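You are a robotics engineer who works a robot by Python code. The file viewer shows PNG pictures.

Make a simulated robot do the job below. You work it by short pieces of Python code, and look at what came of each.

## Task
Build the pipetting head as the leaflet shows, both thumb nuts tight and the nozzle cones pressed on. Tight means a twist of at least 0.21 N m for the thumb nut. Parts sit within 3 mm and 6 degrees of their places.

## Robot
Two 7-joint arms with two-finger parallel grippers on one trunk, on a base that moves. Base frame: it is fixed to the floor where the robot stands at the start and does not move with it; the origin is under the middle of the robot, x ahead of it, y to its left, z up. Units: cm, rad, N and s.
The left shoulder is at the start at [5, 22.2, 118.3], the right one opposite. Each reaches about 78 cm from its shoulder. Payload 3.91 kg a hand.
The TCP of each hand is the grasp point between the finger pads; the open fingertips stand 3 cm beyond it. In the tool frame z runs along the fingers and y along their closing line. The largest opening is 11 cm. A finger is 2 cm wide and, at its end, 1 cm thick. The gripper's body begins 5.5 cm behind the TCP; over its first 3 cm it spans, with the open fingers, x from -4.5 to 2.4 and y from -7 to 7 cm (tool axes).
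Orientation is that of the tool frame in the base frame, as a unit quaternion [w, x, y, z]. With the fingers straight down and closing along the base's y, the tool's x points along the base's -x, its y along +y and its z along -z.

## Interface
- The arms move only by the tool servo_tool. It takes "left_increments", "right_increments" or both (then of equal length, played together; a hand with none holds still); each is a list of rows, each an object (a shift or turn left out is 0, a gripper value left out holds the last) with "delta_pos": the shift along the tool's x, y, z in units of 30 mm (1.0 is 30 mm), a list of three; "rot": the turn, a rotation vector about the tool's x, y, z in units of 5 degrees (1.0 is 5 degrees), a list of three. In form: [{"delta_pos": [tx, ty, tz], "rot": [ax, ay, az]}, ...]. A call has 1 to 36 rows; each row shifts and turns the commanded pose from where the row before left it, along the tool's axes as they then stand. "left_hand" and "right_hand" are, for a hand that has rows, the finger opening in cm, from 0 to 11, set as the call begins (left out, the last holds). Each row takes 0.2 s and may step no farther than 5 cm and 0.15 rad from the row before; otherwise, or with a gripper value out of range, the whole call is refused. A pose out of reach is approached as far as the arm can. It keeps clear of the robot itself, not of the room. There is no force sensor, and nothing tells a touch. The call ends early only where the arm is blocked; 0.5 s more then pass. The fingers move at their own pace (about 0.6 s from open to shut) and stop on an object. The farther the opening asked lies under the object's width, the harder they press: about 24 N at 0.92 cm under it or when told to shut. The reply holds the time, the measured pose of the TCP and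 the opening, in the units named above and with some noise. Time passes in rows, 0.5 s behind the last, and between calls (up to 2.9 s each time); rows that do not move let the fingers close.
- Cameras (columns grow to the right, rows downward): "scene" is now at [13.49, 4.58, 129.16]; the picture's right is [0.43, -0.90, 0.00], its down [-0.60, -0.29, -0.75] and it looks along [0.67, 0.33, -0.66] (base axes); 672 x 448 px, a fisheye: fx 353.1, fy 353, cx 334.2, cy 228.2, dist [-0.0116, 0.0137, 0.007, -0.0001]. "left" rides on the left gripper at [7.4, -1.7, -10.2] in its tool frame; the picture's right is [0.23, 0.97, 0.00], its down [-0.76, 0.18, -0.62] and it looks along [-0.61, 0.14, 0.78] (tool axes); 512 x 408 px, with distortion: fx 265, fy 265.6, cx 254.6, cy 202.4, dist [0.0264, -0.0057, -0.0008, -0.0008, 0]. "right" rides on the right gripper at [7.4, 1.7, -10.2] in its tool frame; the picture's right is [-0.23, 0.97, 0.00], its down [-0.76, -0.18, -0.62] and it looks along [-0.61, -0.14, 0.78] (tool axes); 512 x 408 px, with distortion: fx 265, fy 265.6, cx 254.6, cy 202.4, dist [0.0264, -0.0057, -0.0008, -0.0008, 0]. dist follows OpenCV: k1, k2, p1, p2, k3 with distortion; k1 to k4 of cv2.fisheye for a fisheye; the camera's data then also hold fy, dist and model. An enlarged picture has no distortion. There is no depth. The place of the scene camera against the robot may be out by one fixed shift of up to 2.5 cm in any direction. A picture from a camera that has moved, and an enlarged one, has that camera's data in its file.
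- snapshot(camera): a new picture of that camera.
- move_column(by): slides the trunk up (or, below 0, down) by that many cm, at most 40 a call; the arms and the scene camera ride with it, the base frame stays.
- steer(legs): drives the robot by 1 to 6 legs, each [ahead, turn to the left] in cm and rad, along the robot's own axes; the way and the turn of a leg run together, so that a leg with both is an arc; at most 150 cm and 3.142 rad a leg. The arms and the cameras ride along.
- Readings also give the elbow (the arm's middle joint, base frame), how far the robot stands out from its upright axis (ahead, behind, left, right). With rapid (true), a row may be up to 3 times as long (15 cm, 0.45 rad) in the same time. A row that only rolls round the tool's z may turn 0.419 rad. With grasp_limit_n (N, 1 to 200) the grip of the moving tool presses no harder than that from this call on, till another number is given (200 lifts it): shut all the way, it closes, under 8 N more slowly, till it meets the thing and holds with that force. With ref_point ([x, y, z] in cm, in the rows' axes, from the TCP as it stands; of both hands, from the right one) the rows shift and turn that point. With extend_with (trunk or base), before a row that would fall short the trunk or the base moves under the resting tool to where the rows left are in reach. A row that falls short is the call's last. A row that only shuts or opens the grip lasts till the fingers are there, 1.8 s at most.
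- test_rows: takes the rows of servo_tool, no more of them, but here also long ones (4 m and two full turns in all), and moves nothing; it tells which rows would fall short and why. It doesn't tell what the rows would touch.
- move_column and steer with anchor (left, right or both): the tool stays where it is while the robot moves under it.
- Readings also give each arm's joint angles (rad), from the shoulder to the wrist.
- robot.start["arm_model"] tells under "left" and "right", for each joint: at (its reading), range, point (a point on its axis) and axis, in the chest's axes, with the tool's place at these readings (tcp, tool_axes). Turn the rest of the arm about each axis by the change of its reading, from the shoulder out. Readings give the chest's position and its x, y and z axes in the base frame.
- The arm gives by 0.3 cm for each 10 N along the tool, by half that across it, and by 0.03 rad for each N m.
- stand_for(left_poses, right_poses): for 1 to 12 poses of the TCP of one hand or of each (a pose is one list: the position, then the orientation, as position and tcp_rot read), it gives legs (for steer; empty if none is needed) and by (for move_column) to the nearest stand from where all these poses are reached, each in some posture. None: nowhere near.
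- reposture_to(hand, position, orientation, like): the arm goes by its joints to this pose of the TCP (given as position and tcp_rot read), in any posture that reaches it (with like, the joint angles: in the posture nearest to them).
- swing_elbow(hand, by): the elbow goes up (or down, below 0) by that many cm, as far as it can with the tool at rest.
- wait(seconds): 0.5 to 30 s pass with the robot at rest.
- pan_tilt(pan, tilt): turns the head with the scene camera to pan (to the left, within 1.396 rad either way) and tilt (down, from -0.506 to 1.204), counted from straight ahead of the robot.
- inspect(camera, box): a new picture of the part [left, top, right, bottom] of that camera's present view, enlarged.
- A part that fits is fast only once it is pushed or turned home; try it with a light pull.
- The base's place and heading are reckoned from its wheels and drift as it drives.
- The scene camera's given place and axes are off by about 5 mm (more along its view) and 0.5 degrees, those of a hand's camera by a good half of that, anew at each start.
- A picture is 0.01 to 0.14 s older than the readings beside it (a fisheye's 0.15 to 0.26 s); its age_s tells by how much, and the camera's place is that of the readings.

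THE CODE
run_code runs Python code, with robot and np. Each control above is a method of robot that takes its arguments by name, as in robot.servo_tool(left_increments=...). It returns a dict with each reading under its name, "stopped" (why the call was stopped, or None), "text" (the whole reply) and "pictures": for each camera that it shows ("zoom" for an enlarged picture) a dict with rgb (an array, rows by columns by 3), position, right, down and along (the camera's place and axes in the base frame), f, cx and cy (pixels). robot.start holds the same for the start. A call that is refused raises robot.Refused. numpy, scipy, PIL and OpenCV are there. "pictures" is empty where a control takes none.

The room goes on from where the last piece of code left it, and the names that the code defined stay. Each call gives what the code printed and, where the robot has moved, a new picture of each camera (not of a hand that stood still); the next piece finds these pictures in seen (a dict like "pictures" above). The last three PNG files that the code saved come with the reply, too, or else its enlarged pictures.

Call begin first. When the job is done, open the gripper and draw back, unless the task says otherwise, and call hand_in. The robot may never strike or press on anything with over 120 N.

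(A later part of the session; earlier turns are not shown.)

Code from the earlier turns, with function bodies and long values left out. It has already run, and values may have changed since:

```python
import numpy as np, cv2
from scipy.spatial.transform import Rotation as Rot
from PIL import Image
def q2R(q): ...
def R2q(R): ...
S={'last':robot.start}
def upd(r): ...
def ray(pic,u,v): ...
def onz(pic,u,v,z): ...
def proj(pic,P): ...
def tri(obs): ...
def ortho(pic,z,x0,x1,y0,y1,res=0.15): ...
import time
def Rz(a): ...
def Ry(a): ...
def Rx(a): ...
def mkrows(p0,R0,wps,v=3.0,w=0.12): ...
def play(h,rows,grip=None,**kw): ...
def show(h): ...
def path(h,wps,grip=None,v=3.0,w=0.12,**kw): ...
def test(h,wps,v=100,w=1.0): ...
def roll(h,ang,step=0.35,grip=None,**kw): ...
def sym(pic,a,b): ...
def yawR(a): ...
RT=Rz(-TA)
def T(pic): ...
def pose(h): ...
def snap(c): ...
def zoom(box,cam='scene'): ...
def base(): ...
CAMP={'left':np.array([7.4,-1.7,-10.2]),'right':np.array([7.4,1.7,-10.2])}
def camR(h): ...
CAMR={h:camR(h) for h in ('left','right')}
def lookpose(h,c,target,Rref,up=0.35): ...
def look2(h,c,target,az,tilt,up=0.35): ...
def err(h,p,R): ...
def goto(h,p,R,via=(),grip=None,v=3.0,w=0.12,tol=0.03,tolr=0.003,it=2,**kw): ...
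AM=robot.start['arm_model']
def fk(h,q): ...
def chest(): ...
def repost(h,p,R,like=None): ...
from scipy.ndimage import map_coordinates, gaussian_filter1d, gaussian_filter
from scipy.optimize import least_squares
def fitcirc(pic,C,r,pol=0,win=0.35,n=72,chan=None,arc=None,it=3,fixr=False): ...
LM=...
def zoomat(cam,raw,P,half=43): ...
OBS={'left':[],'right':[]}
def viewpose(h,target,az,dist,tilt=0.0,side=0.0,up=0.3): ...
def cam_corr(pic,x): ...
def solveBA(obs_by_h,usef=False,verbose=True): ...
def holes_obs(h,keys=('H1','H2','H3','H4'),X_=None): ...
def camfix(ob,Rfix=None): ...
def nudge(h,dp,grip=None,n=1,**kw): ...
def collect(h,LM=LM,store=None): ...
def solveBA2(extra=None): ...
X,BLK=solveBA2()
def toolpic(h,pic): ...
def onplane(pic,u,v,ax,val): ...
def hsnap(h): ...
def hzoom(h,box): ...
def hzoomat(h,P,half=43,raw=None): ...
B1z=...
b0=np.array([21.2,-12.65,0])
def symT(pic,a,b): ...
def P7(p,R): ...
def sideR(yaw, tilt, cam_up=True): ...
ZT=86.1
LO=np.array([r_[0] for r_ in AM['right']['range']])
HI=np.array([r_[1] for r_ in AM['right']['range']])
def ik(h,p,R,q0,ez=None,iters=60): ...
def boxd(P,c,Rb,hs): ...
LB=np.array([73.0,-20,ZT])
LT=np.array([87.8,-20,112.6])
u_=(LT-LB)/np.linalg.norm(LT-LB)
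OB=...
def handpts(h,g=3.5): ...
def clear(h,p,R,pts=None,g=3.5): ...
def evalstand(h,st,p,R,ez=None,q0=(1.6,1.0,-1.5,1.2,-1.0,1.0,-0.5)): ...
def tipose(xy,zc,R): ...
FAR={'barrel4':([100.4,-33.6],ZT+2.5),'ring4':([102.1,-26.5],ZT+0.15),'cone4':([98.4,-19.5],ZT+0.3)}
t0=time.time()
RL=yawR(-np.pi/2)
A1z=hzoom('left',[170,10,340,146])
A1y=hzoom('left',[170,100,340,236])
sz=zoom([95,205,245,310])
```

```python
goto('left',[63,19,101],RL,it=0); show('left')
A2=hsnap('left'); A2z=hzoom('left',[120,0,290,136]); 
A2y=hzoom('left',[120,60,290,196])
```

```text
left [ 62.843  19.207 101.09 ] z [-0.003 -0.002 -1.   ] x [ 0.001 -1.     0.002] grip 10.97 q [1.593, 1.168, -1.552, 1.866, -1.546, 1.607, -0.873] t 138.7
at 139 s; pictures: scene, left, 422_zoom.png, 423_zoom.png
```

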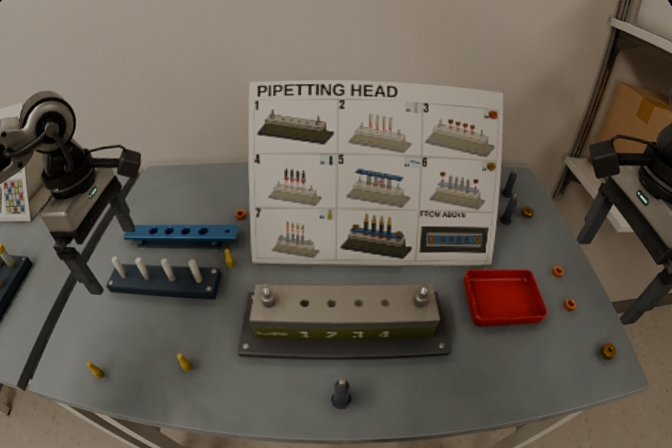

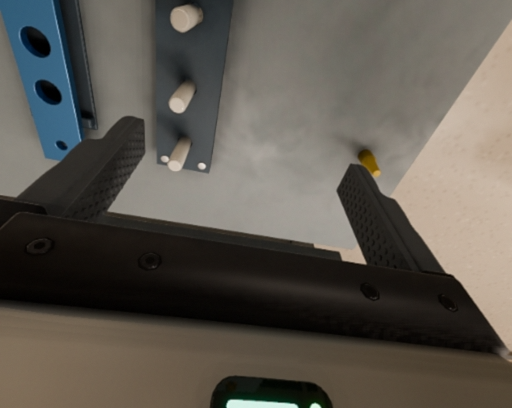

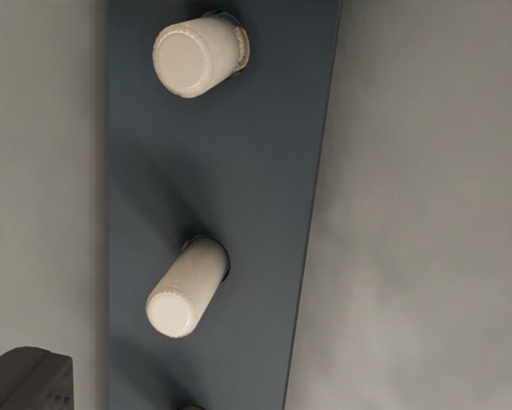

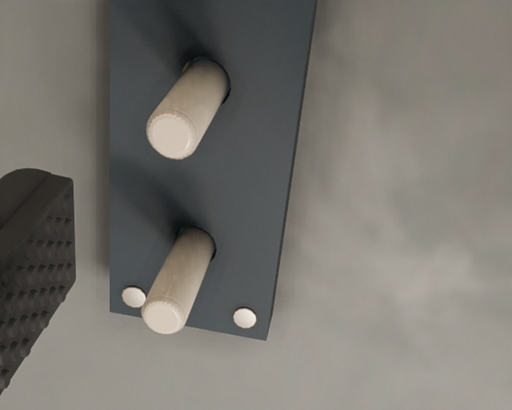

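```python
r2=tri([(A1y,146,216),(A2z,178,61)]); r3=tri([(A1y,124,336),(A2z,169,315),(A2y,169,137)])
sa=tri([(A1y,74,388),(A2y,133,296)]); sb=tri([(A1y,156,401),(A2y,245,317)])
print(r2,r3,sa,sb,sep='\n')
zt=(r2[0][2]+r3[0][2])/2; zs=(sa[0][2]+sb[0][2])/2
r1=onz(A1y,172,61,zt); r4=onz(A2y,161,318,zt); print(r1,r4)
sc_=onz(A1z,131,186,zs); sd_=onz(A1z,253,215,zs); print(sc_,sd_)
print('rod width',np.linalg.norm(onz(A1y,125,214,zt-0.15)-onz(A1y,166,214,zt-0.15)), 'flat',np.linalg.norm(onz(A1y,131,216,zt)-onz(A1y,161,216,zt)))
# scene calibration
szh=zoom([290,250,402,362]); SO=[]
for i,k in enumerate(['H1','H2','H3','H4']):
    c,_,_=fitcirc(szh,np.array([61.7,-8.8-3.52*i,91.35]),0.6,1,win=0.5,it=4); SO.append((szh,proj(szh,c),LM[k][0]))
SO+=[(sz,np.array([470,336.]),r1),(sz,np.array([237,336.]),r3[0]),(sz,np.array([121,336.]),r4),(sz,np.array([97,429.]),sb[0]),(sz,np.array([533,431.]),sd_),(sz,np.array([555,368.]),sc_)]
def sceneres(x):
    return np.concatenate([(proj(cam_corr(p,x),P)-uv)/p['f']*55/0.05 for p,uv,P in SO]+[x[:3]/1.5,x[3:]/0.009])
s=least_squares(sceneres,np.zeros(6)); XS=s.x; print(XS,cam_corr(sz,XS)['position']-sz['position'],s.fun*0.05)
szc=cam_corr(sz,XS)
# table height from the rack's front corner
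top=onz(szc,556,447,zs-0.08); print(top,onplane(szc,557,469,0,top[0]))
```

```text
(array([68.083, 14.365, 92.642]), [0.02450658491004945, 0.024506584910065275])
(array([68.096, 19.383, 92.488]), [0.019178524615360053, 0.013684505344103924, 0.005566869356747704])
(array([69.855, 26.395, 88.403]), [0.03766307132042794, 0.03766307132045111])
(array([66.278, 26.338, 88.472]), [0.051452139505170226, 0.05145213950517285])
[68.073  9.456 92.565] [68.063 24.275 92.565]
[69.921  7.254 88.437] [66.352  7.239 88.437]
rod width 1.2479370660992002 flat 0.9082202084708466
[-0.518  0.244 -2.673  0.02   0.01  -0.001] [-2.121  0.511  1.648] [ 0.052  0.029  0.039  0.019  0.02   0.008 -0.001 -0.007 -0.093  0.039  0.029  0.051  0.057  0.009  0.034 -0.012 -0.051 -0.11  -0.106 -0.037 -0.017  0.008
 -0.089  0.111  0.057 -0.005]
[65.412  5.945 88.357] [65.412  6.27  86.751]
at 139 s; pictures: 425_zoom.png
```

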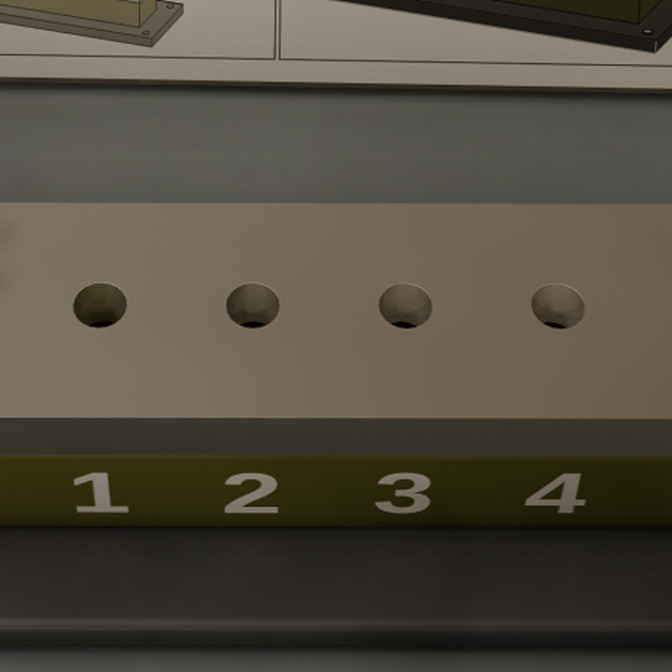

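```python
def frame(a):
    a=a/np.linalg.norm(a); e1=np.cross([0,1.,0],a) if abs(a[1])<0.9 else np.cross([1.,0,0],a); e1/=np.linalg.norm(e1); return e1,np.cross(a,e1),a
def featpts(pic,B,a,feats):
    """feats: ('s',z0,z1,r0,r1,n) side outlines; ('a',z,r,th0,th1,n) rim arc, angle 0 = towards the camera"""
    a=np.array(a,float); a/=np.linalg.norm(a); P=[];Tn=[]
    c=pic['position']-B; cz=c@a; cr=c-cz*a; D=np.linalg.norm(cr); e1=cr/D; e2=np.cross(a,e1)
    for f in feats:
        if f[0]=='s':
            _,z0,z1,r0,r1,n=f[:6]; k=(r1-r0)/(z1-z0); sides=f[6] if len(f)>6 else (-1,1)
            ct=np.clip((r0+k*(cz-z0))/D,-1,1); st=np.sqrt(1-ct*ct)
            for sg in sides:
                e=ct*e1+sg*st*e2
                for z in np.linspace(z0,z1,n): P.append(B+z*a+(r0+k*(z-z0))*e); Tn.append(a+k*e)
        else:
            _,z,r,t0,t1,n=f
            for t in np.radians(np.linspace(t0,t1,n)):
                P.append(B+z*a+r*(np.cos(t)*e1+np.sin(t)*e2)); Tn.append(-np.sin(t)*e1+np.cos(t)*e2)
    P=np.array(P);Tn=np.array(Tn); uv=proj(pic,P); t=proj(pic,P+1e-3*Tn)-uv; t/=np.linalg.norm(t,axis=1)[:,None]
    return uv,np.stack([t[:,1],-t[:,0]],1)
def edgefind(pic,uv,nr,w):
    if '_g' not in pic: pic['_g']=np.stack([gaussian_filter(np.sqrt(pic['rgb'][...,c].astype(float)+8),1.0) for c in range(3)],0)
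    s=np.arange(-w-2,w+2.01,0.5); Q=uv[:,None]+s[None,:,None]*nr[:,None]
    I=np.stack([map_coordinates(g,[Q[...,1],Q[...,0]],order=1,mode='nearest') for g in pic['_g']],0)
    D=np.sqrt((gaussian_filter1d(I,1.5,axis=2,order=1)**2).sum(0))
    W=D*np.exp(-0.5*(s/(1.2*w))**2); j=W[:,4:-4].argmax(1)+4; ii=np.arange(len(uv))
    den=D[ii,j-1]-2*D[ii,j]+D[ii,j+1]; den[np.abs(den)<1e-9]=-1
    off=s[j]+0.5*np.clip(0.5*(D[ii,j-1]-D[ii,j+1])/den,-1,1)
    H,Wd=pic['rgb'].shape[:2]; E=uv+off[:,None]*nr
    ok=(E[:,0]>2)&(E[:,0]<Wd-3)&(E[:,1]>2)&(E[:,1]<H-3)&(D[ii,j]>0.02)
    return E,ok
def fitmodel(pics,model,x0,wins=(20,10,5,3),prior=None,fs=0.8):
    """model(x,i)->(B,axis,feats) or a list of them"""
    x=np.array(x0,float)
    def FP(x,i):
        m=model(x,i); m=m if isinstance(m,list) else [m]
        o=[featpts(pics[i],*mm) for mm in m]; return np.concatenate([a for a,b in o]),np.concatenate([b for a,b in o])
    for w in wins:
        Es=[]
        for i,p in enumerate(pics):
            uv,nr=FP(x,i); E,ok=edgefind(p,uv,nr,w); Es.append((E,ok,nr))
        def res(y):
            o=[(((FP(y,i)[0]-E)*nr).sum(1))[ok] for i,(E,ok,nr) in enumerate(Es)]
            if prior is not None: o.append(np.atleast_1d(prior(y)))
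            return np.concatenate(o)
        s=least_squares(res,x,loss='cauchy',f_scale=max(fs,w/6),x_scale='jac'); x=s.x
    n=sum(len(e[0]) for e in Es); q=float((np.abs(s.fun)<1.2).sum()/n)
    ims=[]
    for i,p in enumerate(pics):
        im=np.ascontiguousarray(p['rgb']).copy()
        for u,v in FP(x,i)[0]:
            if abs(u)<5000 and abs(v)<5000: cv2.circle(im,(int(u*16),int(v*16)),18,(0,255,0),-1,cv2.LINE_AA,4)
        ims.append(im)
    return x,q,ims
def saveims(ims,name='fit.png',cols=2):
    H=max(i.shape[0] for i in ims); W=max(i.shape[1] for i in ims); cols=min(cols,len(ims)); rows=-(-len(ims)//cols)
    o=np.zeros((rows*H,cols*W,3),np.uint8)
    for k,i in enumerate(ims): o[k//cols*H:k//cols*H+i.shape[0],k%cols*W:k%cols*W+i.shape[1]]=i
    Image.fromarray(o).save(name)
UP=np.array([0,0,1.])
def rodmodel(x,i): return (x[:3],np.array([x[3],x[4],1]),[('s',-3.5,-0.4,x[5],x[5],15),('a',0,x[6],110,250,15)])
x,q,ims=fitmodel([A1y,A2z,A2y],rodmodel,[68.096,19.383,92.5,0,0,0.58,0.45],wins=(6,4,3)); print(x,q)
x2,q,ims2=fitmodel([A1y,A2z],rodmodel,[68.083,14.365,92.6,0,0,0.58,0.45],wins=(6,4,3)); print(x2,q)
saveims(ims+ims2[1:])
print([round(o['r'],3) for o in OBS['right'] if o['k'][0]=='H'])
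```

```text
[68.055 19.333 92.433 -0.026 -0.052  0.598  0.558] 0.8814814814814815
code35:18: RuntimeWarning: invalid value encountered in divide
  P=np.array(P);Tn=np.array(Tn); uv=proj(pic,P); t=proj(pic,P+1e-3*Tn)-uv; t/=np.linalg.norm(t,axis=1)[:,None]
[68.108 14.417 92.544 -0.009 -0.005  0.603  0.516] 0.9333333333333333
[np.float64(0.628), np.float64(0.627), np.float64(0.628), np.float64(0.625), np.float64(0.624), np.float64(0.624), np.float64(0.625), np.float64(0.627), np.float64(0.626), np.float64(0.625), np.float64(0.629), np.float64(0.626), np.float64(0.625), np.float64(0.624), np.float64(0.635), np.float64(0.633), np.float64(0.631), np.float64(0.63), np.float64(0.623), np.float64(0.624), np.float64(0.626), np.float64(0.63), np.float64(0.628), np.float64(0.626), np.float64(0.629), np.float64(0.627), np.float64(0.626), np.float64(0.625), np.float64(0.626), np.float64(0.627), np.float64(0.628), np.float64(0.626), np.float64(0.627), np.float64(0.631), np.float64(0.631), np.float64(0.63), np.float64(0.626), np.float64(0.626), np.float64(0.624), np.float64(0.625), np.float64(0.626), np.float64(0.627), np.float64(0.628), np.float64(0.63), np.float64(0.632), np.float64(0.63), np.float64(0.628), np.float64(0.628), np.float64(0.632), np.float64(0.63), np.float64(0.631)]
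at 139 s; pictures: fit.png
```

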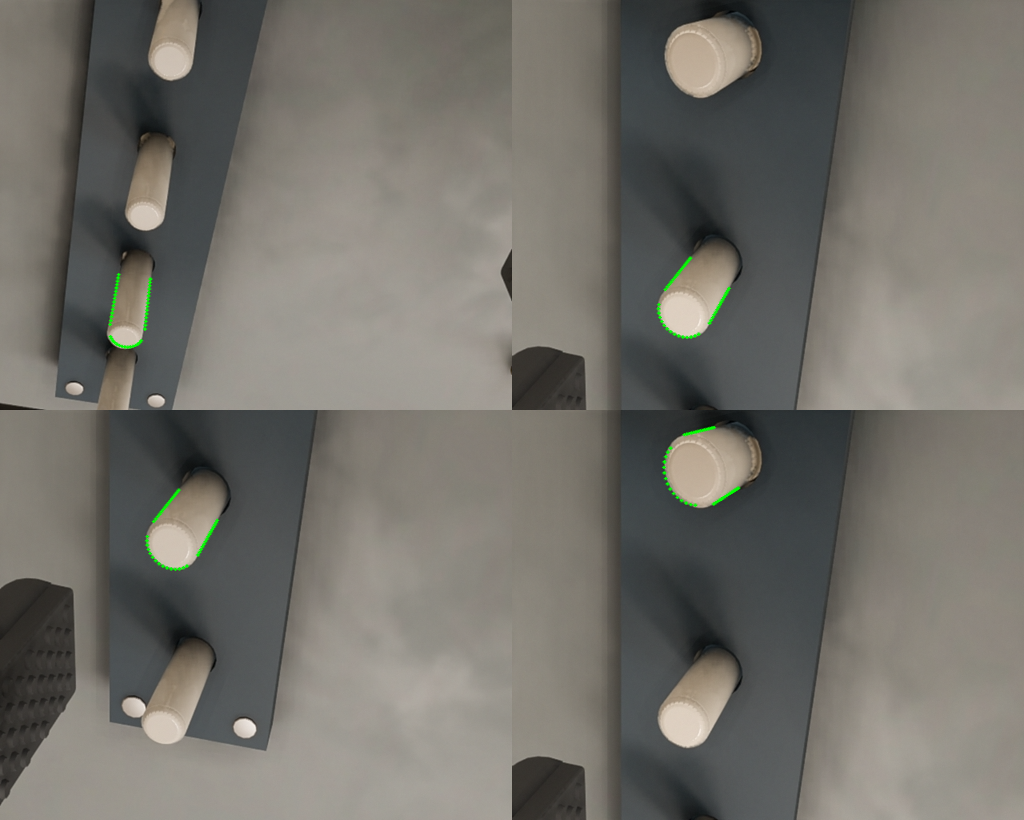

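```python
CT={h:(CAMP[h]+CAMR[h]@X[h][:3],CAMR[h]@Rot.from_rotvec(X[h][3:6]).as_matrix()) for h in CAMP}
def toolof(h,pic):
    R=np.stack([pic['right'],pic['down'],pic['along']],1)@CT[h][1].T
    return pic['position']-R@CT[h][0],R
def intool(h,pic):
    d={k:v for k,v in pic.items()}; d['position']=CT[h][0]; d['right'],d['down'],d['along']=CT[h][1].T; return d
def ssnap(): return cam_corr(snap('scene'),XS)
def szoomat(P,half=56): return cam_corr(zoomat('scene',ssnap(),P,half),XS)
def hold(h,n=3,grip=None,**kw): return play(h,[{'delta_pos':[0,0,0]}]*n,grip,**kw)
for k in ('H1','H2','H3','H4'): LM[k]=(LM[k][0],0.625,1)
RODS=[[68.07,9.45,92.55],[68.1,14.41,92.55],[68.08,19.38,92.55],[68.06,24.28,92.55]]
RODF=[('s',-3.6,-0.4,0.6,0.6,15),('a',-0.15,0.6,100,260,15)]
def measure_rod(h,top):
    z_=hzoomat(h,np.array(top)-[0,0,1.5])
    x,q,ims=fitmodel([z_],lambda x,i:(np.array([x[0],x[1],top[2]]),np.array([x[2],x[3],1]),RODF),[top[0],top[1],0,0],wins=(25,12,6,3),prior=lambda x:x[2:]/0.03)
    p,R=toolof(h,z_); return x,q,ims[0],p,R
goto('left',[68.07,9.45,97.2],RL,via=[(np.array([68.07,9.45,101]),RL)],grip=3.4,it=1); show('left')
x,q,im,p,R=measure_rod('left',RODS[0]); print(x,q,p); saveims([im])
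```

```text
left [68.201  9.594 97.13 ] z [ 0.004  0.001 -1.   ] x [-0.003 -1.    -0.001] grip 3.37 q [1.555, 0.824, -1.62, 1.686, -1.59, 1.511, -0.71] t 140.9
[68.228  9.36   0.017 -0.093] 0.9555555555555556 [68.136  9.698 97.086]
at 141 s; pictures: scene, left, fit.png
```

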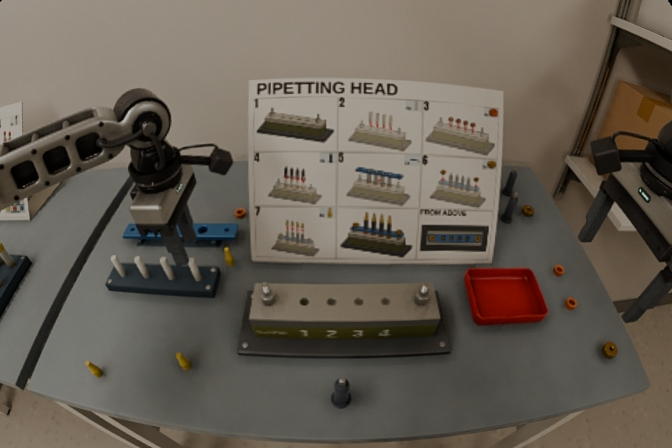

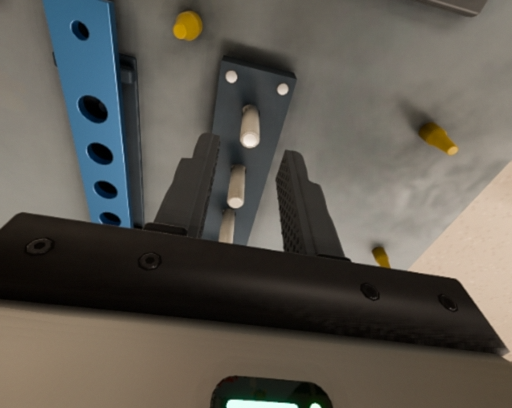

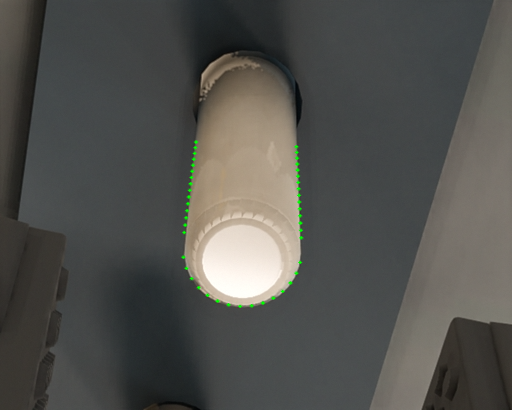

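```python
def shifted(pic,du,dv):
    d=dict(pic); d['cx']=pic['cx']+du; d['cy']=pic['cy']+dv; return d
def scene_tilt(B,feats,a0=(0,0)):
    z_=szoomat(np.array(B)+[0,0,np.mean(feats[0][1:3])])
    x,q,ims=fitmodel([z_],lambda x,i:(np.array([B[0]+x[2],x[0],B[2]]),np.array([a0[0],x[1],1]),feats),[B[1],a0[1],0],wins=(15,8,4,3),prior=lambda x:x[2:]/0.1)
    return x,q,ims[0]
xs,qs,ims_=scene_tilt([68.15,9.4,92.55],RODF); print(xs,qs)
nudge('left',[68.2-p[0],9.42-p[1],0])
nudge('left',[0,0,93.2-p[2]],n=2); show('left')
r=hold('left',5,grip=0,grasp_limit_n=15); show('left')
saveims([ims_,hzoom('left',[210,115,296,184])['rgb']])
```

```text
[9.457 0.018 0.022] 0.8
left [68.151  9.159 93.34 ] z [ 0.004  0.001 -1.   ] x [-0.003 -1.    -0.001] grip 3.37 q [1.485, 0.806, -1.646, 1.663, -1.646, 1.44, -0.709] t 142.4
left [68.248  9.338 93.26 ] z [ 0.003 -0.    -1.   ] x [ 0.007 -1.     0.   ] grip 1.1 q [1.485, 0.808, -1.644, 1.665, -1.646, 1.438, -0.702] t 144.5
at 145 s; pictures: scene, left, fit.png
```

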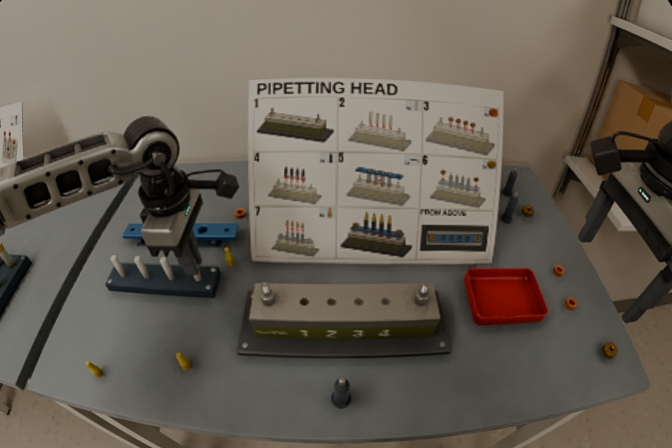

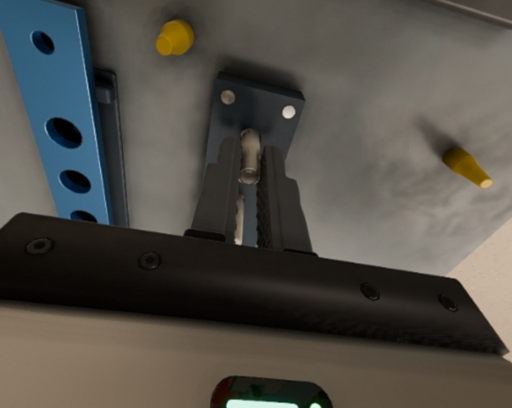

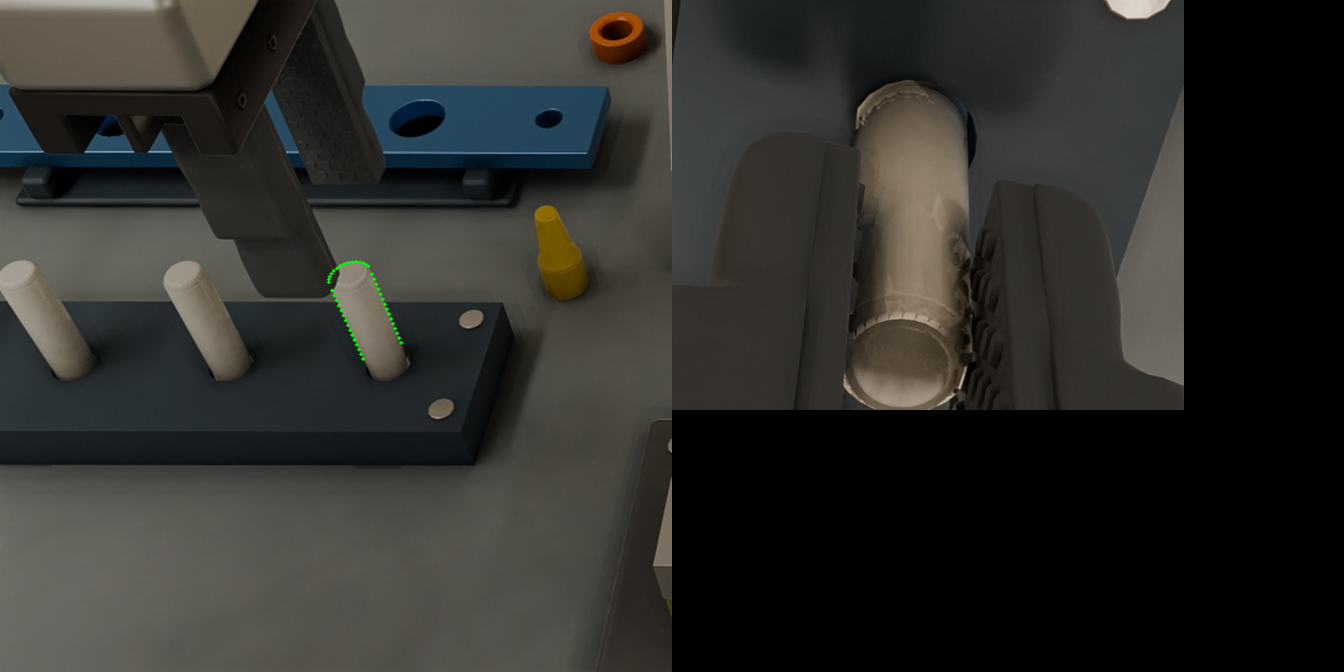

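```python
nudge('left',[0,0,3],n=3)
H=[LM[k][0] for k in ('H1','H2','H3','H4')]
goto('left',[H[0][0],H[0][1],100.6],RL,via=[(np.array([68.2,9.3,105]),RL),(np.array([H[0][0],H[0][1],105]),RL)],it=0); show('left')
p,R=pose('left'); hz=hzoomat('left',p-[0,0,6]); sz=szoomat(p-[0,0,6]); saveims([sz['rgb'],hz['rgb']])
```

```text
left [ 61.163  -8.693 100.43 ] z [-0.006  0.001 -1.   ] x [-0.002 -1.    -0.001] grip 1.1 q [1.599, 0.4, -1.587, 1.801, -1.541, 1.56, -0.173] t 148.4
at 148 s; pictures: scene, left, fit.png
```

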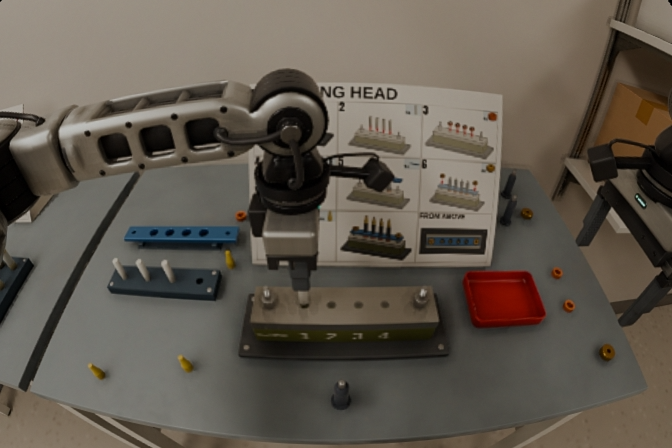

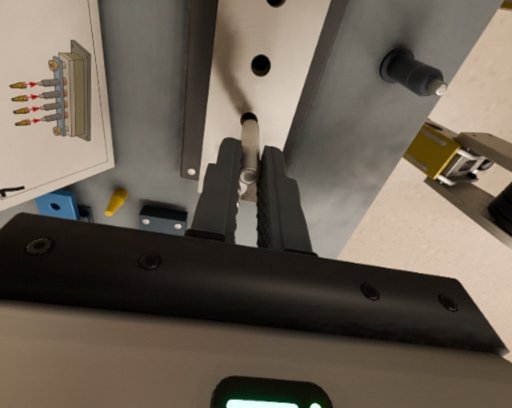

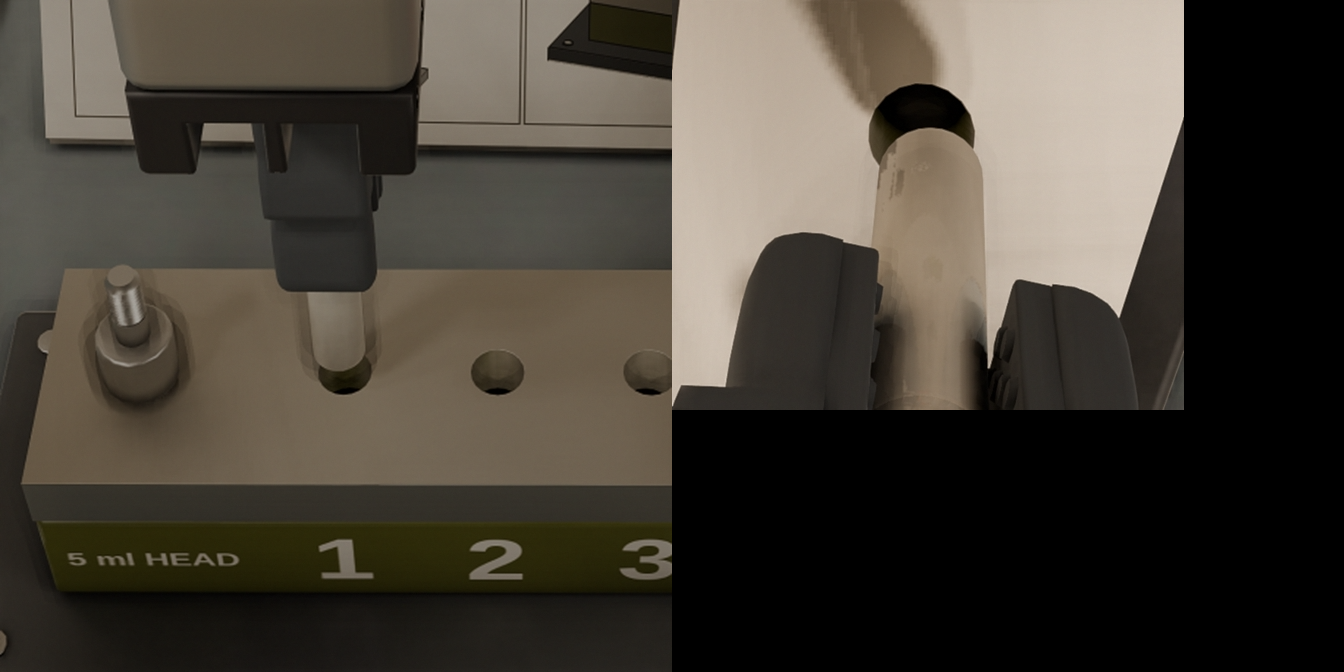

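```python
def shiftcam(pic,dx,dy):
    d=dict(pic); d['position']=pic['position']+dx*pic['right']+dy*pic['down']; return d
def register(pic,model,wins=(25,12,6,3)):
    """shift the camera sideways so that known things fit; model: list of (B,axis,feats)"""
    x,q,ims=fitmodel([pic],lambda x,i:[(np.array(B)-x[0]*pic['right']-x[1]*pic['down'],a,f) for B,a,f in model],[0,0],wins=wins)
    return shiftcam(pic,*x),x,q,ims[0]
def align_rod(h,i,gap,free=(),verbose=True):
    p,R=pose(h); Hc=H[i]
    hz=hzoomat(h,Hc+[0,0,0.8]); sz=szoomat(Hc+[0,0,1])
    hm=[(Hc,UP,[('a',0,0.625,-80,80,25)])]
    sm=[(Hc,UP,[('a',0,0.625,-75,75,25)])]+[(H[j],UP,[('a',0,0.625,0,350,36)]) for j in free if abs(j-i)==1]
    hz,xh,qh,i1=register(hz,hm); sz,xs,qs,i2=register(sz,sm,wins=(15,8,4,3))
    def model(x,k):
        top=3.3 if k==0 else 1.8
        return (x[:3],np.array([x[3],x[4],1]),[('s',0.55,top,0.6,0.6,20),('a',0.3,0.58,-60,60,10)])
    B0=np.r_[toolof(h,hz)[0][:2],Hc[2]+gap]
    x,q,ims=fitmodel([hz,sz],model,[*B0,0,0],wins=(20,10,5,3),prior=lambda x:x[3:]/0.05)
    if verbose: print('reg',xh,round(qh,2),xs,round(qs,2),'| off',x[:3]-Hc,'tilt',x[3:],'q',round(q,2),'tip in tool',toolof(h,hz)[1].T@(x[:3]-toolof(h,hz)[0]))
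    saveims([ims[1][150:560,80:592],ims[0],i2[150:560,80:592],i1])
    return x[:3]-Hc,x[3:],q
off,tl,q=align_rod('left',0,1.2,free=(1,2,3))
```

```text
reg [ 0.072 -0.048] 1.0 [0.067 0.015] 1.0 | off [-0.128  0.053  0.692] tilt [0.003 0.02 ] q 0.94 tip in tool [-0.05   0.03   7.444]
at 148 s; pictures: fit.png
```

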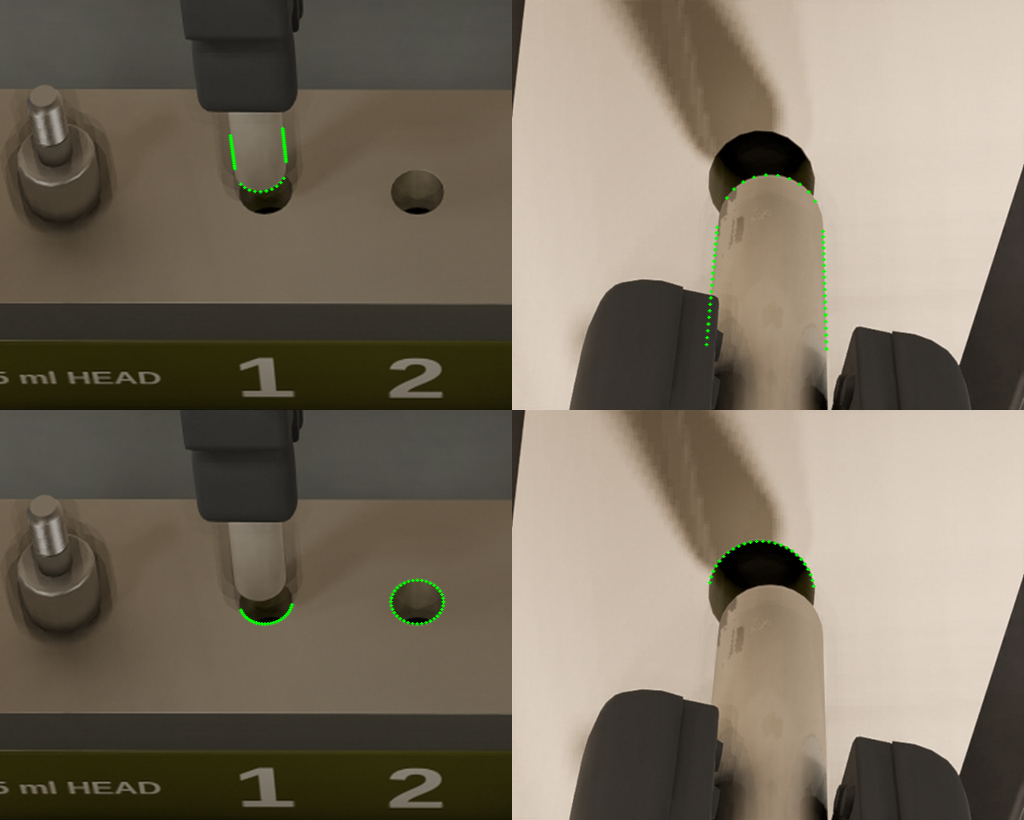

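```python
def correct(h,tipz,dp,tilt=(0,0),**kw):
    """shift the point tipz along the tool by dp and take out the tilt (d,l per z) about it"""
    p,R=pose(h); tip=p+R[:,2]*tipz if np.isscalar(tipz) else p+R@np.array(tipz)
    Rc=Rot.from_rotvec([tilt[1],-tilt[0],0]).as_matrix()
    return path(h,[(tip+np.array(dp)+Rc@(p-tip),Rc@R)],v=1.0,**kw)
correct('left',7.3,[-off[0],-off[1],-0.4],tl)
off,tl,q=align_rod('left',0,0.3,free=(1,2,3)); show('left')
```

```text
reg [ 0.105 -0.049] 0.96 [0.074 0.019] 1.0 | off [ 0.077 -0.081 -0.235] tilt [ 0.005 -0.019] q 0.74 tip in tool [-0.01   0.043  8.023]
left [ 61.261  -8.849 100.1  ] z [ 0.005  0.016 -1.   ] x [-0.001 -1.    -0.016] grip 1.1 q [1.599, 0.382, -1.599, 1.789, -1.557, 1.564, -0.166] t 149.1
at 149 s; pictures: scene, left, fit.png
```

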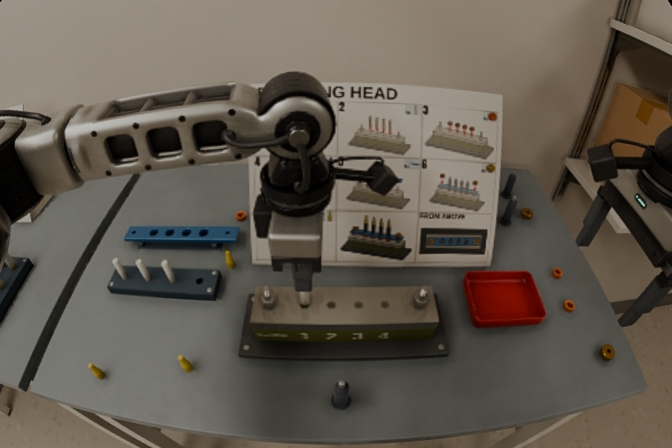

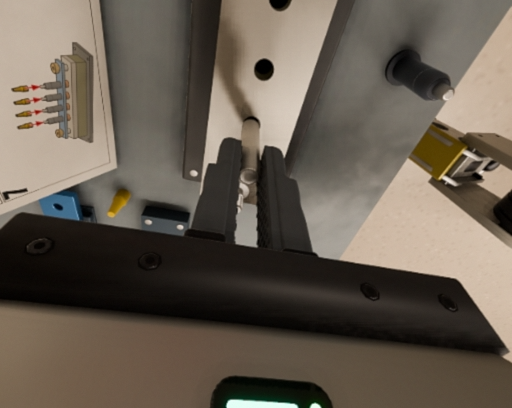

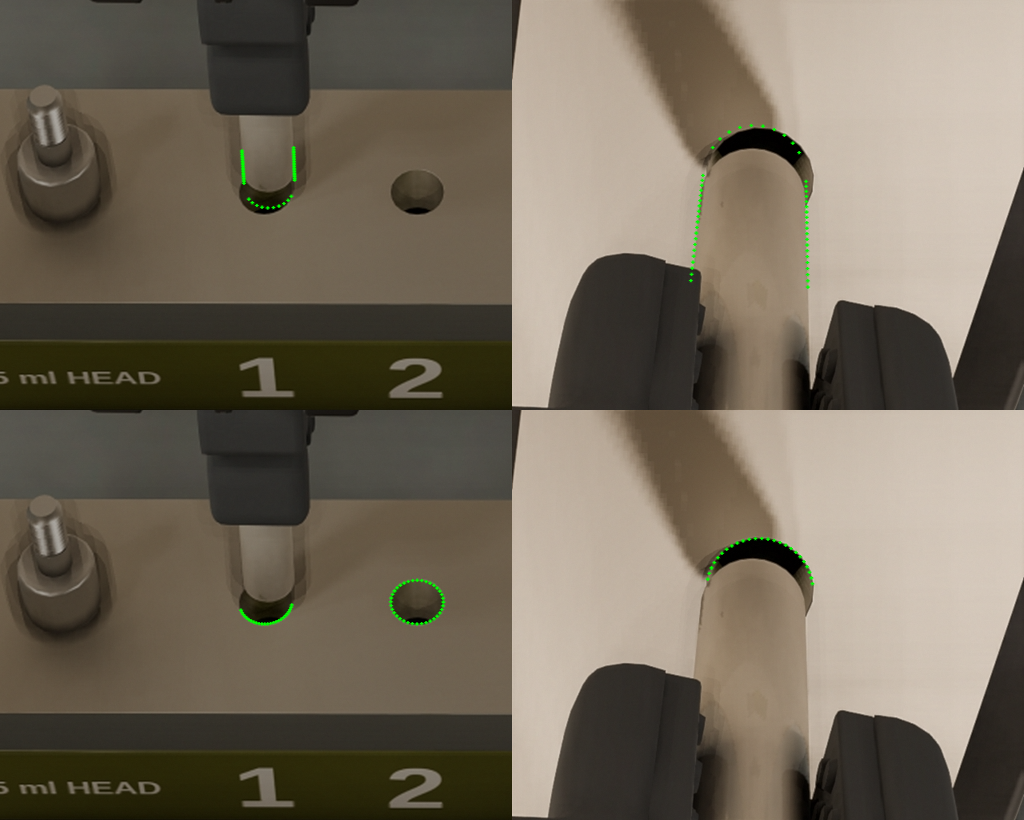

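```python
ref=hzoom('left',[207,140,293,209])
correct('left',7.3,[-0.06,0.04,0],(0.002,-0.01)); z0=pose('left')[0][2]
nudge('left',[0,0,-1.2],n=6); show('left')
now=hzoom('left',[207,140,293,209]); sz=szoomat(H[0]+[0,0,1])
saveims([ref['rgb'],now['rgb'],sz['rgb'][150:560,80:592]])
```

```text
left [61.229 -8.85  99.02 ] z [ 0.002  0.007 -1.   ] x [-0.002 -1.    -0.007] grip 1.1 q [1.576, 0.393, -1.611, 1.801, -1.58, 1.539, -0.168] t 150.8
at 151 s; pictures: scene, left, fit.png
```

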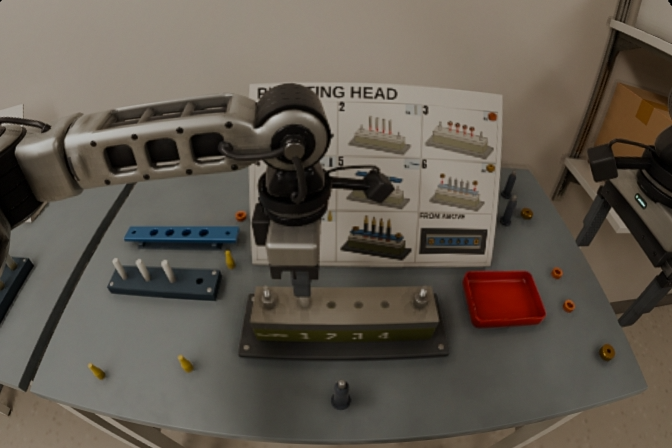

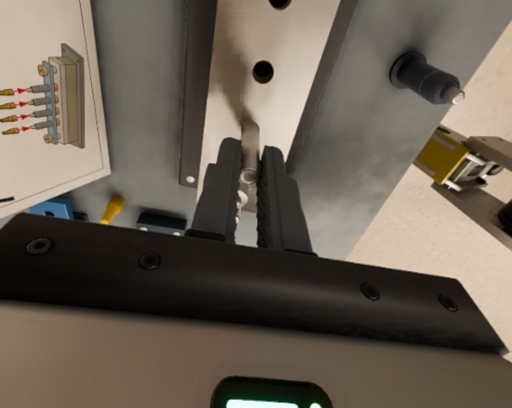

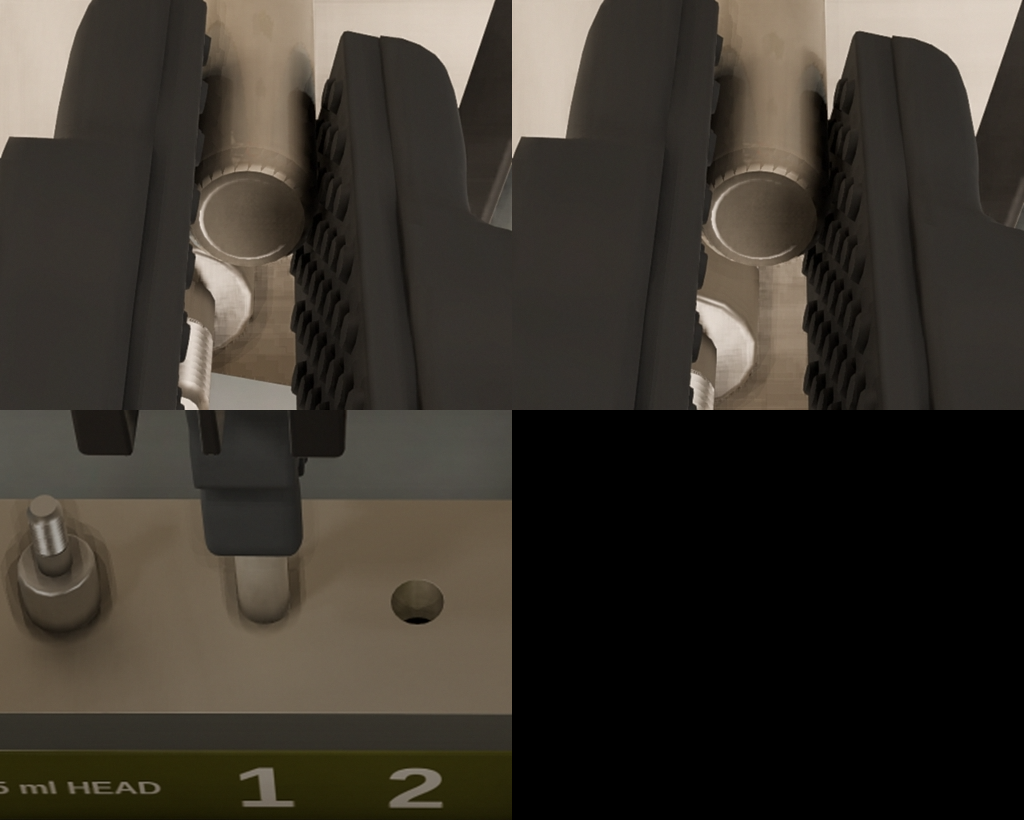

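```python
def slip(a,b,box):
    x0,y0,x1,y1=box; g1=cv2.cvtColor(a['rgb'],cv2.COLOR_RGB2GRAY); g2=cv2.cvtColor(b['rgb'],cv2.COLOR_RGB2GRAY)
    m=cv2.matchTemplate(g2,g1[y0:y1,x0:x1],cv2.TM_CCOEFF_NORMED); _,mx,_,l=cv2.minMaxLoc(m); return l[0]-x0,l[1]-y0,round(mx,2)
def push(h,total,step=0.4,lag=0.3,watch=None):
    z0=pose(h)[0][2]; c=0
    while c<total-1e-6:
        s=min(step,total-c); r=nudge(h,[0,0,-s],n=2); c+=s; p=pose(h)[0]
        lg=p[2]-(z0-c); print(round(c,2),p,'lag',round(lg,2),S['last'][h+'_grip_width'],watch() if watch else '')
        if lg>lag or r['stopped']: break
    return p
p=push('left',2.4,watch=lambda:slip(ref,hzoom('left',[207,140,293,209]),(215,150,295,260)))
now=hzoom('left',[207,140,293,209]); sz=szoomat(H[0]+[0,0,1])
saveims([now['rgb'],sz['rgb'][150:560,80:592]])
```

```text
0.4 [61.16  -8.839 98.48 ] lag -0.14 1.1 (0, 0, 0.99)
0.8 [61.092 -8.786 98.26 ] lag 0.04 1.1 (0, 0, 0.99)
1.2 [61.147 -8.981 98.06 ] lag 0.24 1.1 (0, 0, 0.99)
1.6 [61.137 -8.978 98.05 ] lag 0.63 1.1 (0, 0, 0.99)
at 154 s; pictures: scene, left, fit.png
```

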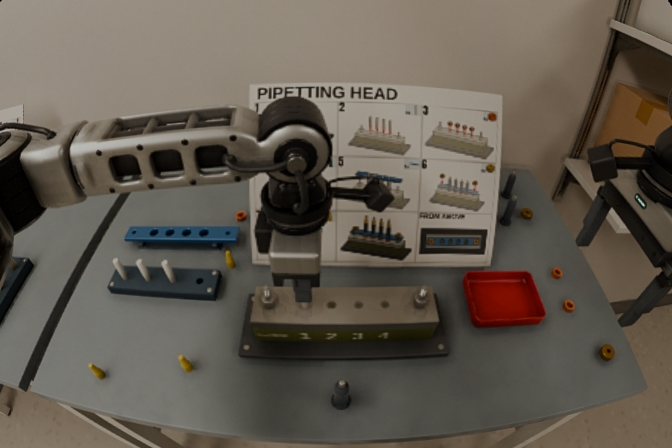

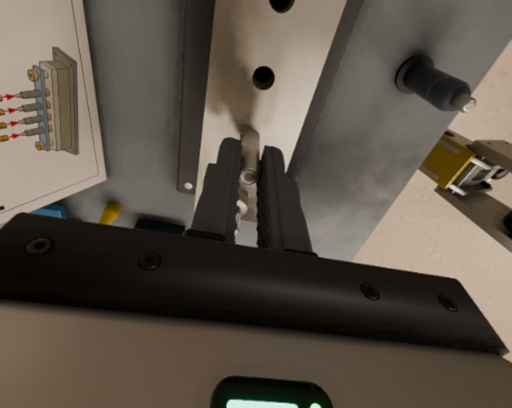

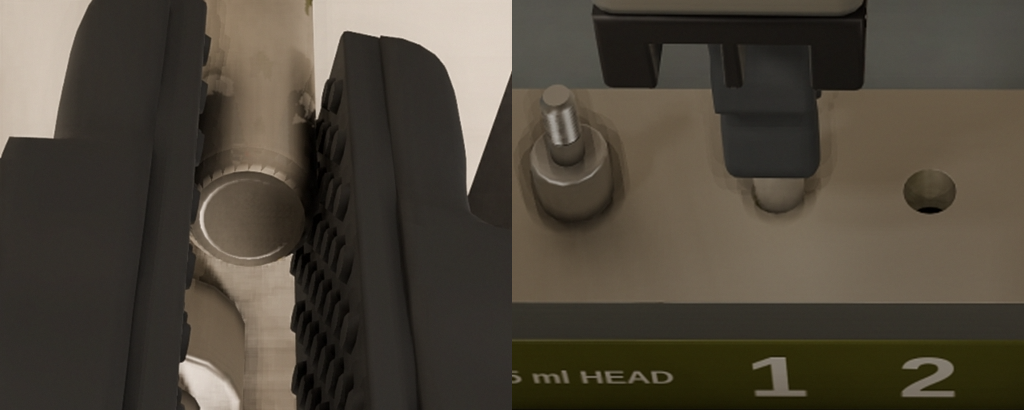

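```python
nudge('left',[0,0,0.55]); hold('left',3,grip=2.6); nudge('left',[0,0,4],n=4); show('left')
hz=hzoomat('left',H[1]); hz,_,_,_=register(hz,[(H[1],UP,[('a',0,0.625,0,350,36)])])
out=[]
for d0 in (1.2,1.6,2.0):
    x,q,ims=fitmodel([hz],lambda x,i:(H[1],UP,[('a',-x[0],0.625,130,230,25)]),[d0],wins=(10,5,3)); print(x,q); 
    out.append(ims[0])
x,q,im,p,R=measure_rod('left',H[0]+[0,0,5.0]); print(x,q)
sz=szoomat(H[0]+[0,0,3])
saveims([out[1],im,sz['rgb'][100:510,80:592]])
```

```text
left [ 61.28   -8.687 101.91 ] z [ 0.006  0.009 -1.   ] x [-0.001 -1.    -0.009] grip 2.58 q [1.627, 0.394, -1.566, 1.799, -1.522, 1.592, -0.169] t 156.3
[1.591] 1.0
[1.591] 1.0
[1.591] 1.0
[61.372 -8.939  0.019 -0.12 ] 0.6
at 156 s; pictures: scene, left, fit.png
```

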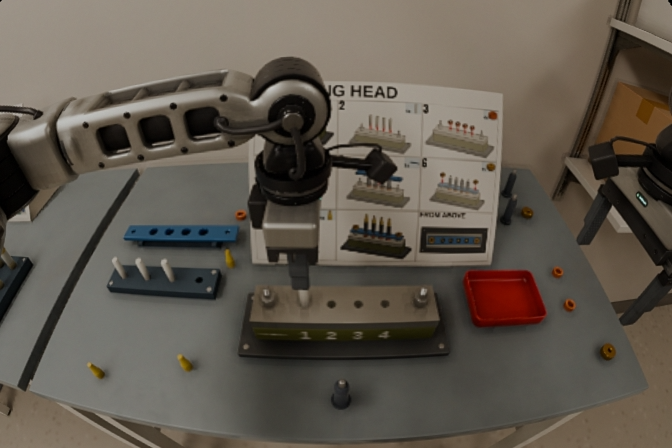

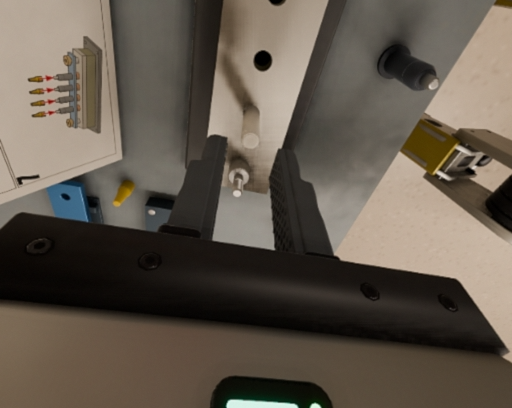

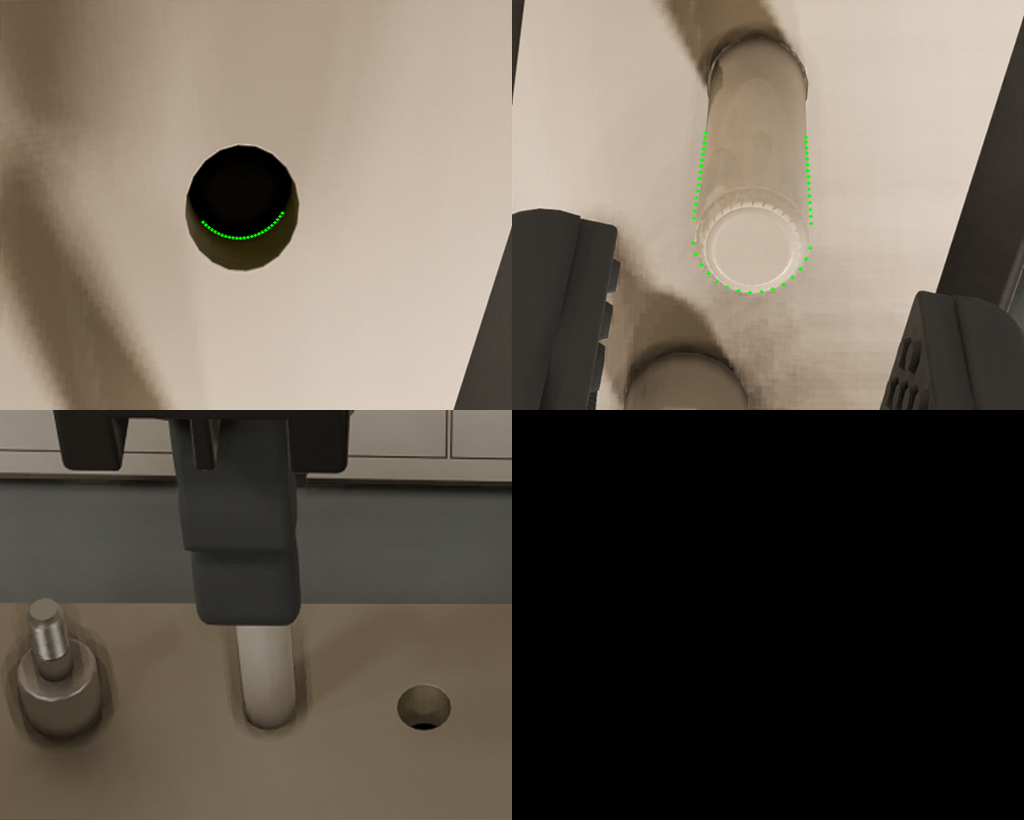

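```python
def pick_rod(i):
    top=RODS[i]; p=pose('left')[0]
    goto('left',[top[0],top[1],97.2],RL,via=[(np.array([p[0],p[1],104]),RL),(np.array([top[0],top[1],103]),RL)],grip=3.4,it=1)
    z_=hzoomat('left',np.array(top)-[0,0,1.5])
    x,q,ims=fitmodel([z_],lambda x,i:(np.array([x[0],x[1],top[2]]),UP,RODF),[top[0],top[1]],wins=(25,12,6,3))
    p,R=toolof('left',z_); print('rod',x,q,'tool',p)
    assert q>0.5 and np.linalg.norm(x-np.array(top[:2]))<0.4
    nudge('left',[x[0]-0.03-p[0],x[1]-p[1],0]); nudge('left',[0,0,93.25-p[2]],n=3)
    hold('left',5,grip=0,grasp_limit_n=15); show('left')
    assert 0.95<S['last']['left_grip_width']<1.25
    nudge('left',[0,0,3],n=3)
def over_hole(j):
    p=pose('left')[0]
    goto('left',[H[j][0],H[j][1],100.7],RL,via=[(np.array([p[0],p[1],107]),RL),(np.array([H[j][0],H[j][1],107]),RL)],it=0); show('left')
def align_rod(h,i,tipz=7.42,free=(),verbose=True):
    Hc=H[i]
    hz=hzoomat(h,Hc+[0,0,0.8]); sz=szoomat(Hc+[0,0,1])
    hm=[(Hc,UP,[('a',0,0.625,-80,80,25)])]
    sm=[(Hc,UP,[('a',0,0.625,-75,75,25)])]+[(H[j],UP,[('a',0,0.625,0,350,36)]) for j in free if abs(j-i)==1]
    hz,xh,qh,i1=register(hz,hm,wins=(18,10,5,3)); sz,xs,qs,i2=register(sz,sm,wins=(10,6,4,3))
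    p,R=toolof(h,hz); B0=p+R[:,2]*tipz
    def model(x,k):
        top=3.3 if k==0 else 2.2
        return (np.r_[x[:2],B0[2]],np.array([x[2],x[3],1]),[('s',0.55,top,0.6,0.6,20)])
    x,q,ims=fitmodel([hz,sz],model,[B0[0],B0[1],0,0],wins=(14,8,5,3),prior=lambda x:(x[2:]+R[:2,2])/0.01)
    off=np.r_[x[:2],B0[2]]-Hc
    if verbose: print('reg',xh,round(qh,2),xs,round(qs,2),'| off',off,'tilt',x[2:],'q',round(q,2),'tip in tool',R.T@(off+Hc-p))
    saveims([ims[1][150:560,80:592],ims[0],i2[150:560,80:592],i1])
    return off,x[2:],min(q,qh,qs)
pick_rod(1); over_hole(1); off,tl,q=align_rod('left',1,free=(2,3))
```

```text
rod [68.149 14.34 ] 0.5555555555555556 tool [67.949 14.422 97.247]
left [68.104 14.355 93.36 ] z [ 0.002  0.001 -1.   ] x [ 0.001 -1.    -0.001] grip 1.08 q [1.417, 0.918, -1.578, 1.646, -1.674, 1.45, -0.84] t 163.6
left [ 61.234 -12.117 100.51 ] z [ 0.002 -0.003 -1.   ] x [ 0.001 -1.     0.003] grip 1.07 q [1.58, 0.288, -1.538, 1.719, -1.559, 1.602, -0.14] t 168.6
reg [-0.087 -0.05 ] 1.0 [ 0.054 -0.002] 1.0 | off [0.095 0.169 0.864] tilt [-0.003  0.003] q 0.95 tip in tool [-0.038 -0.014  7.42 ]
at 169 s; pictures: scene, left, fit.png
```

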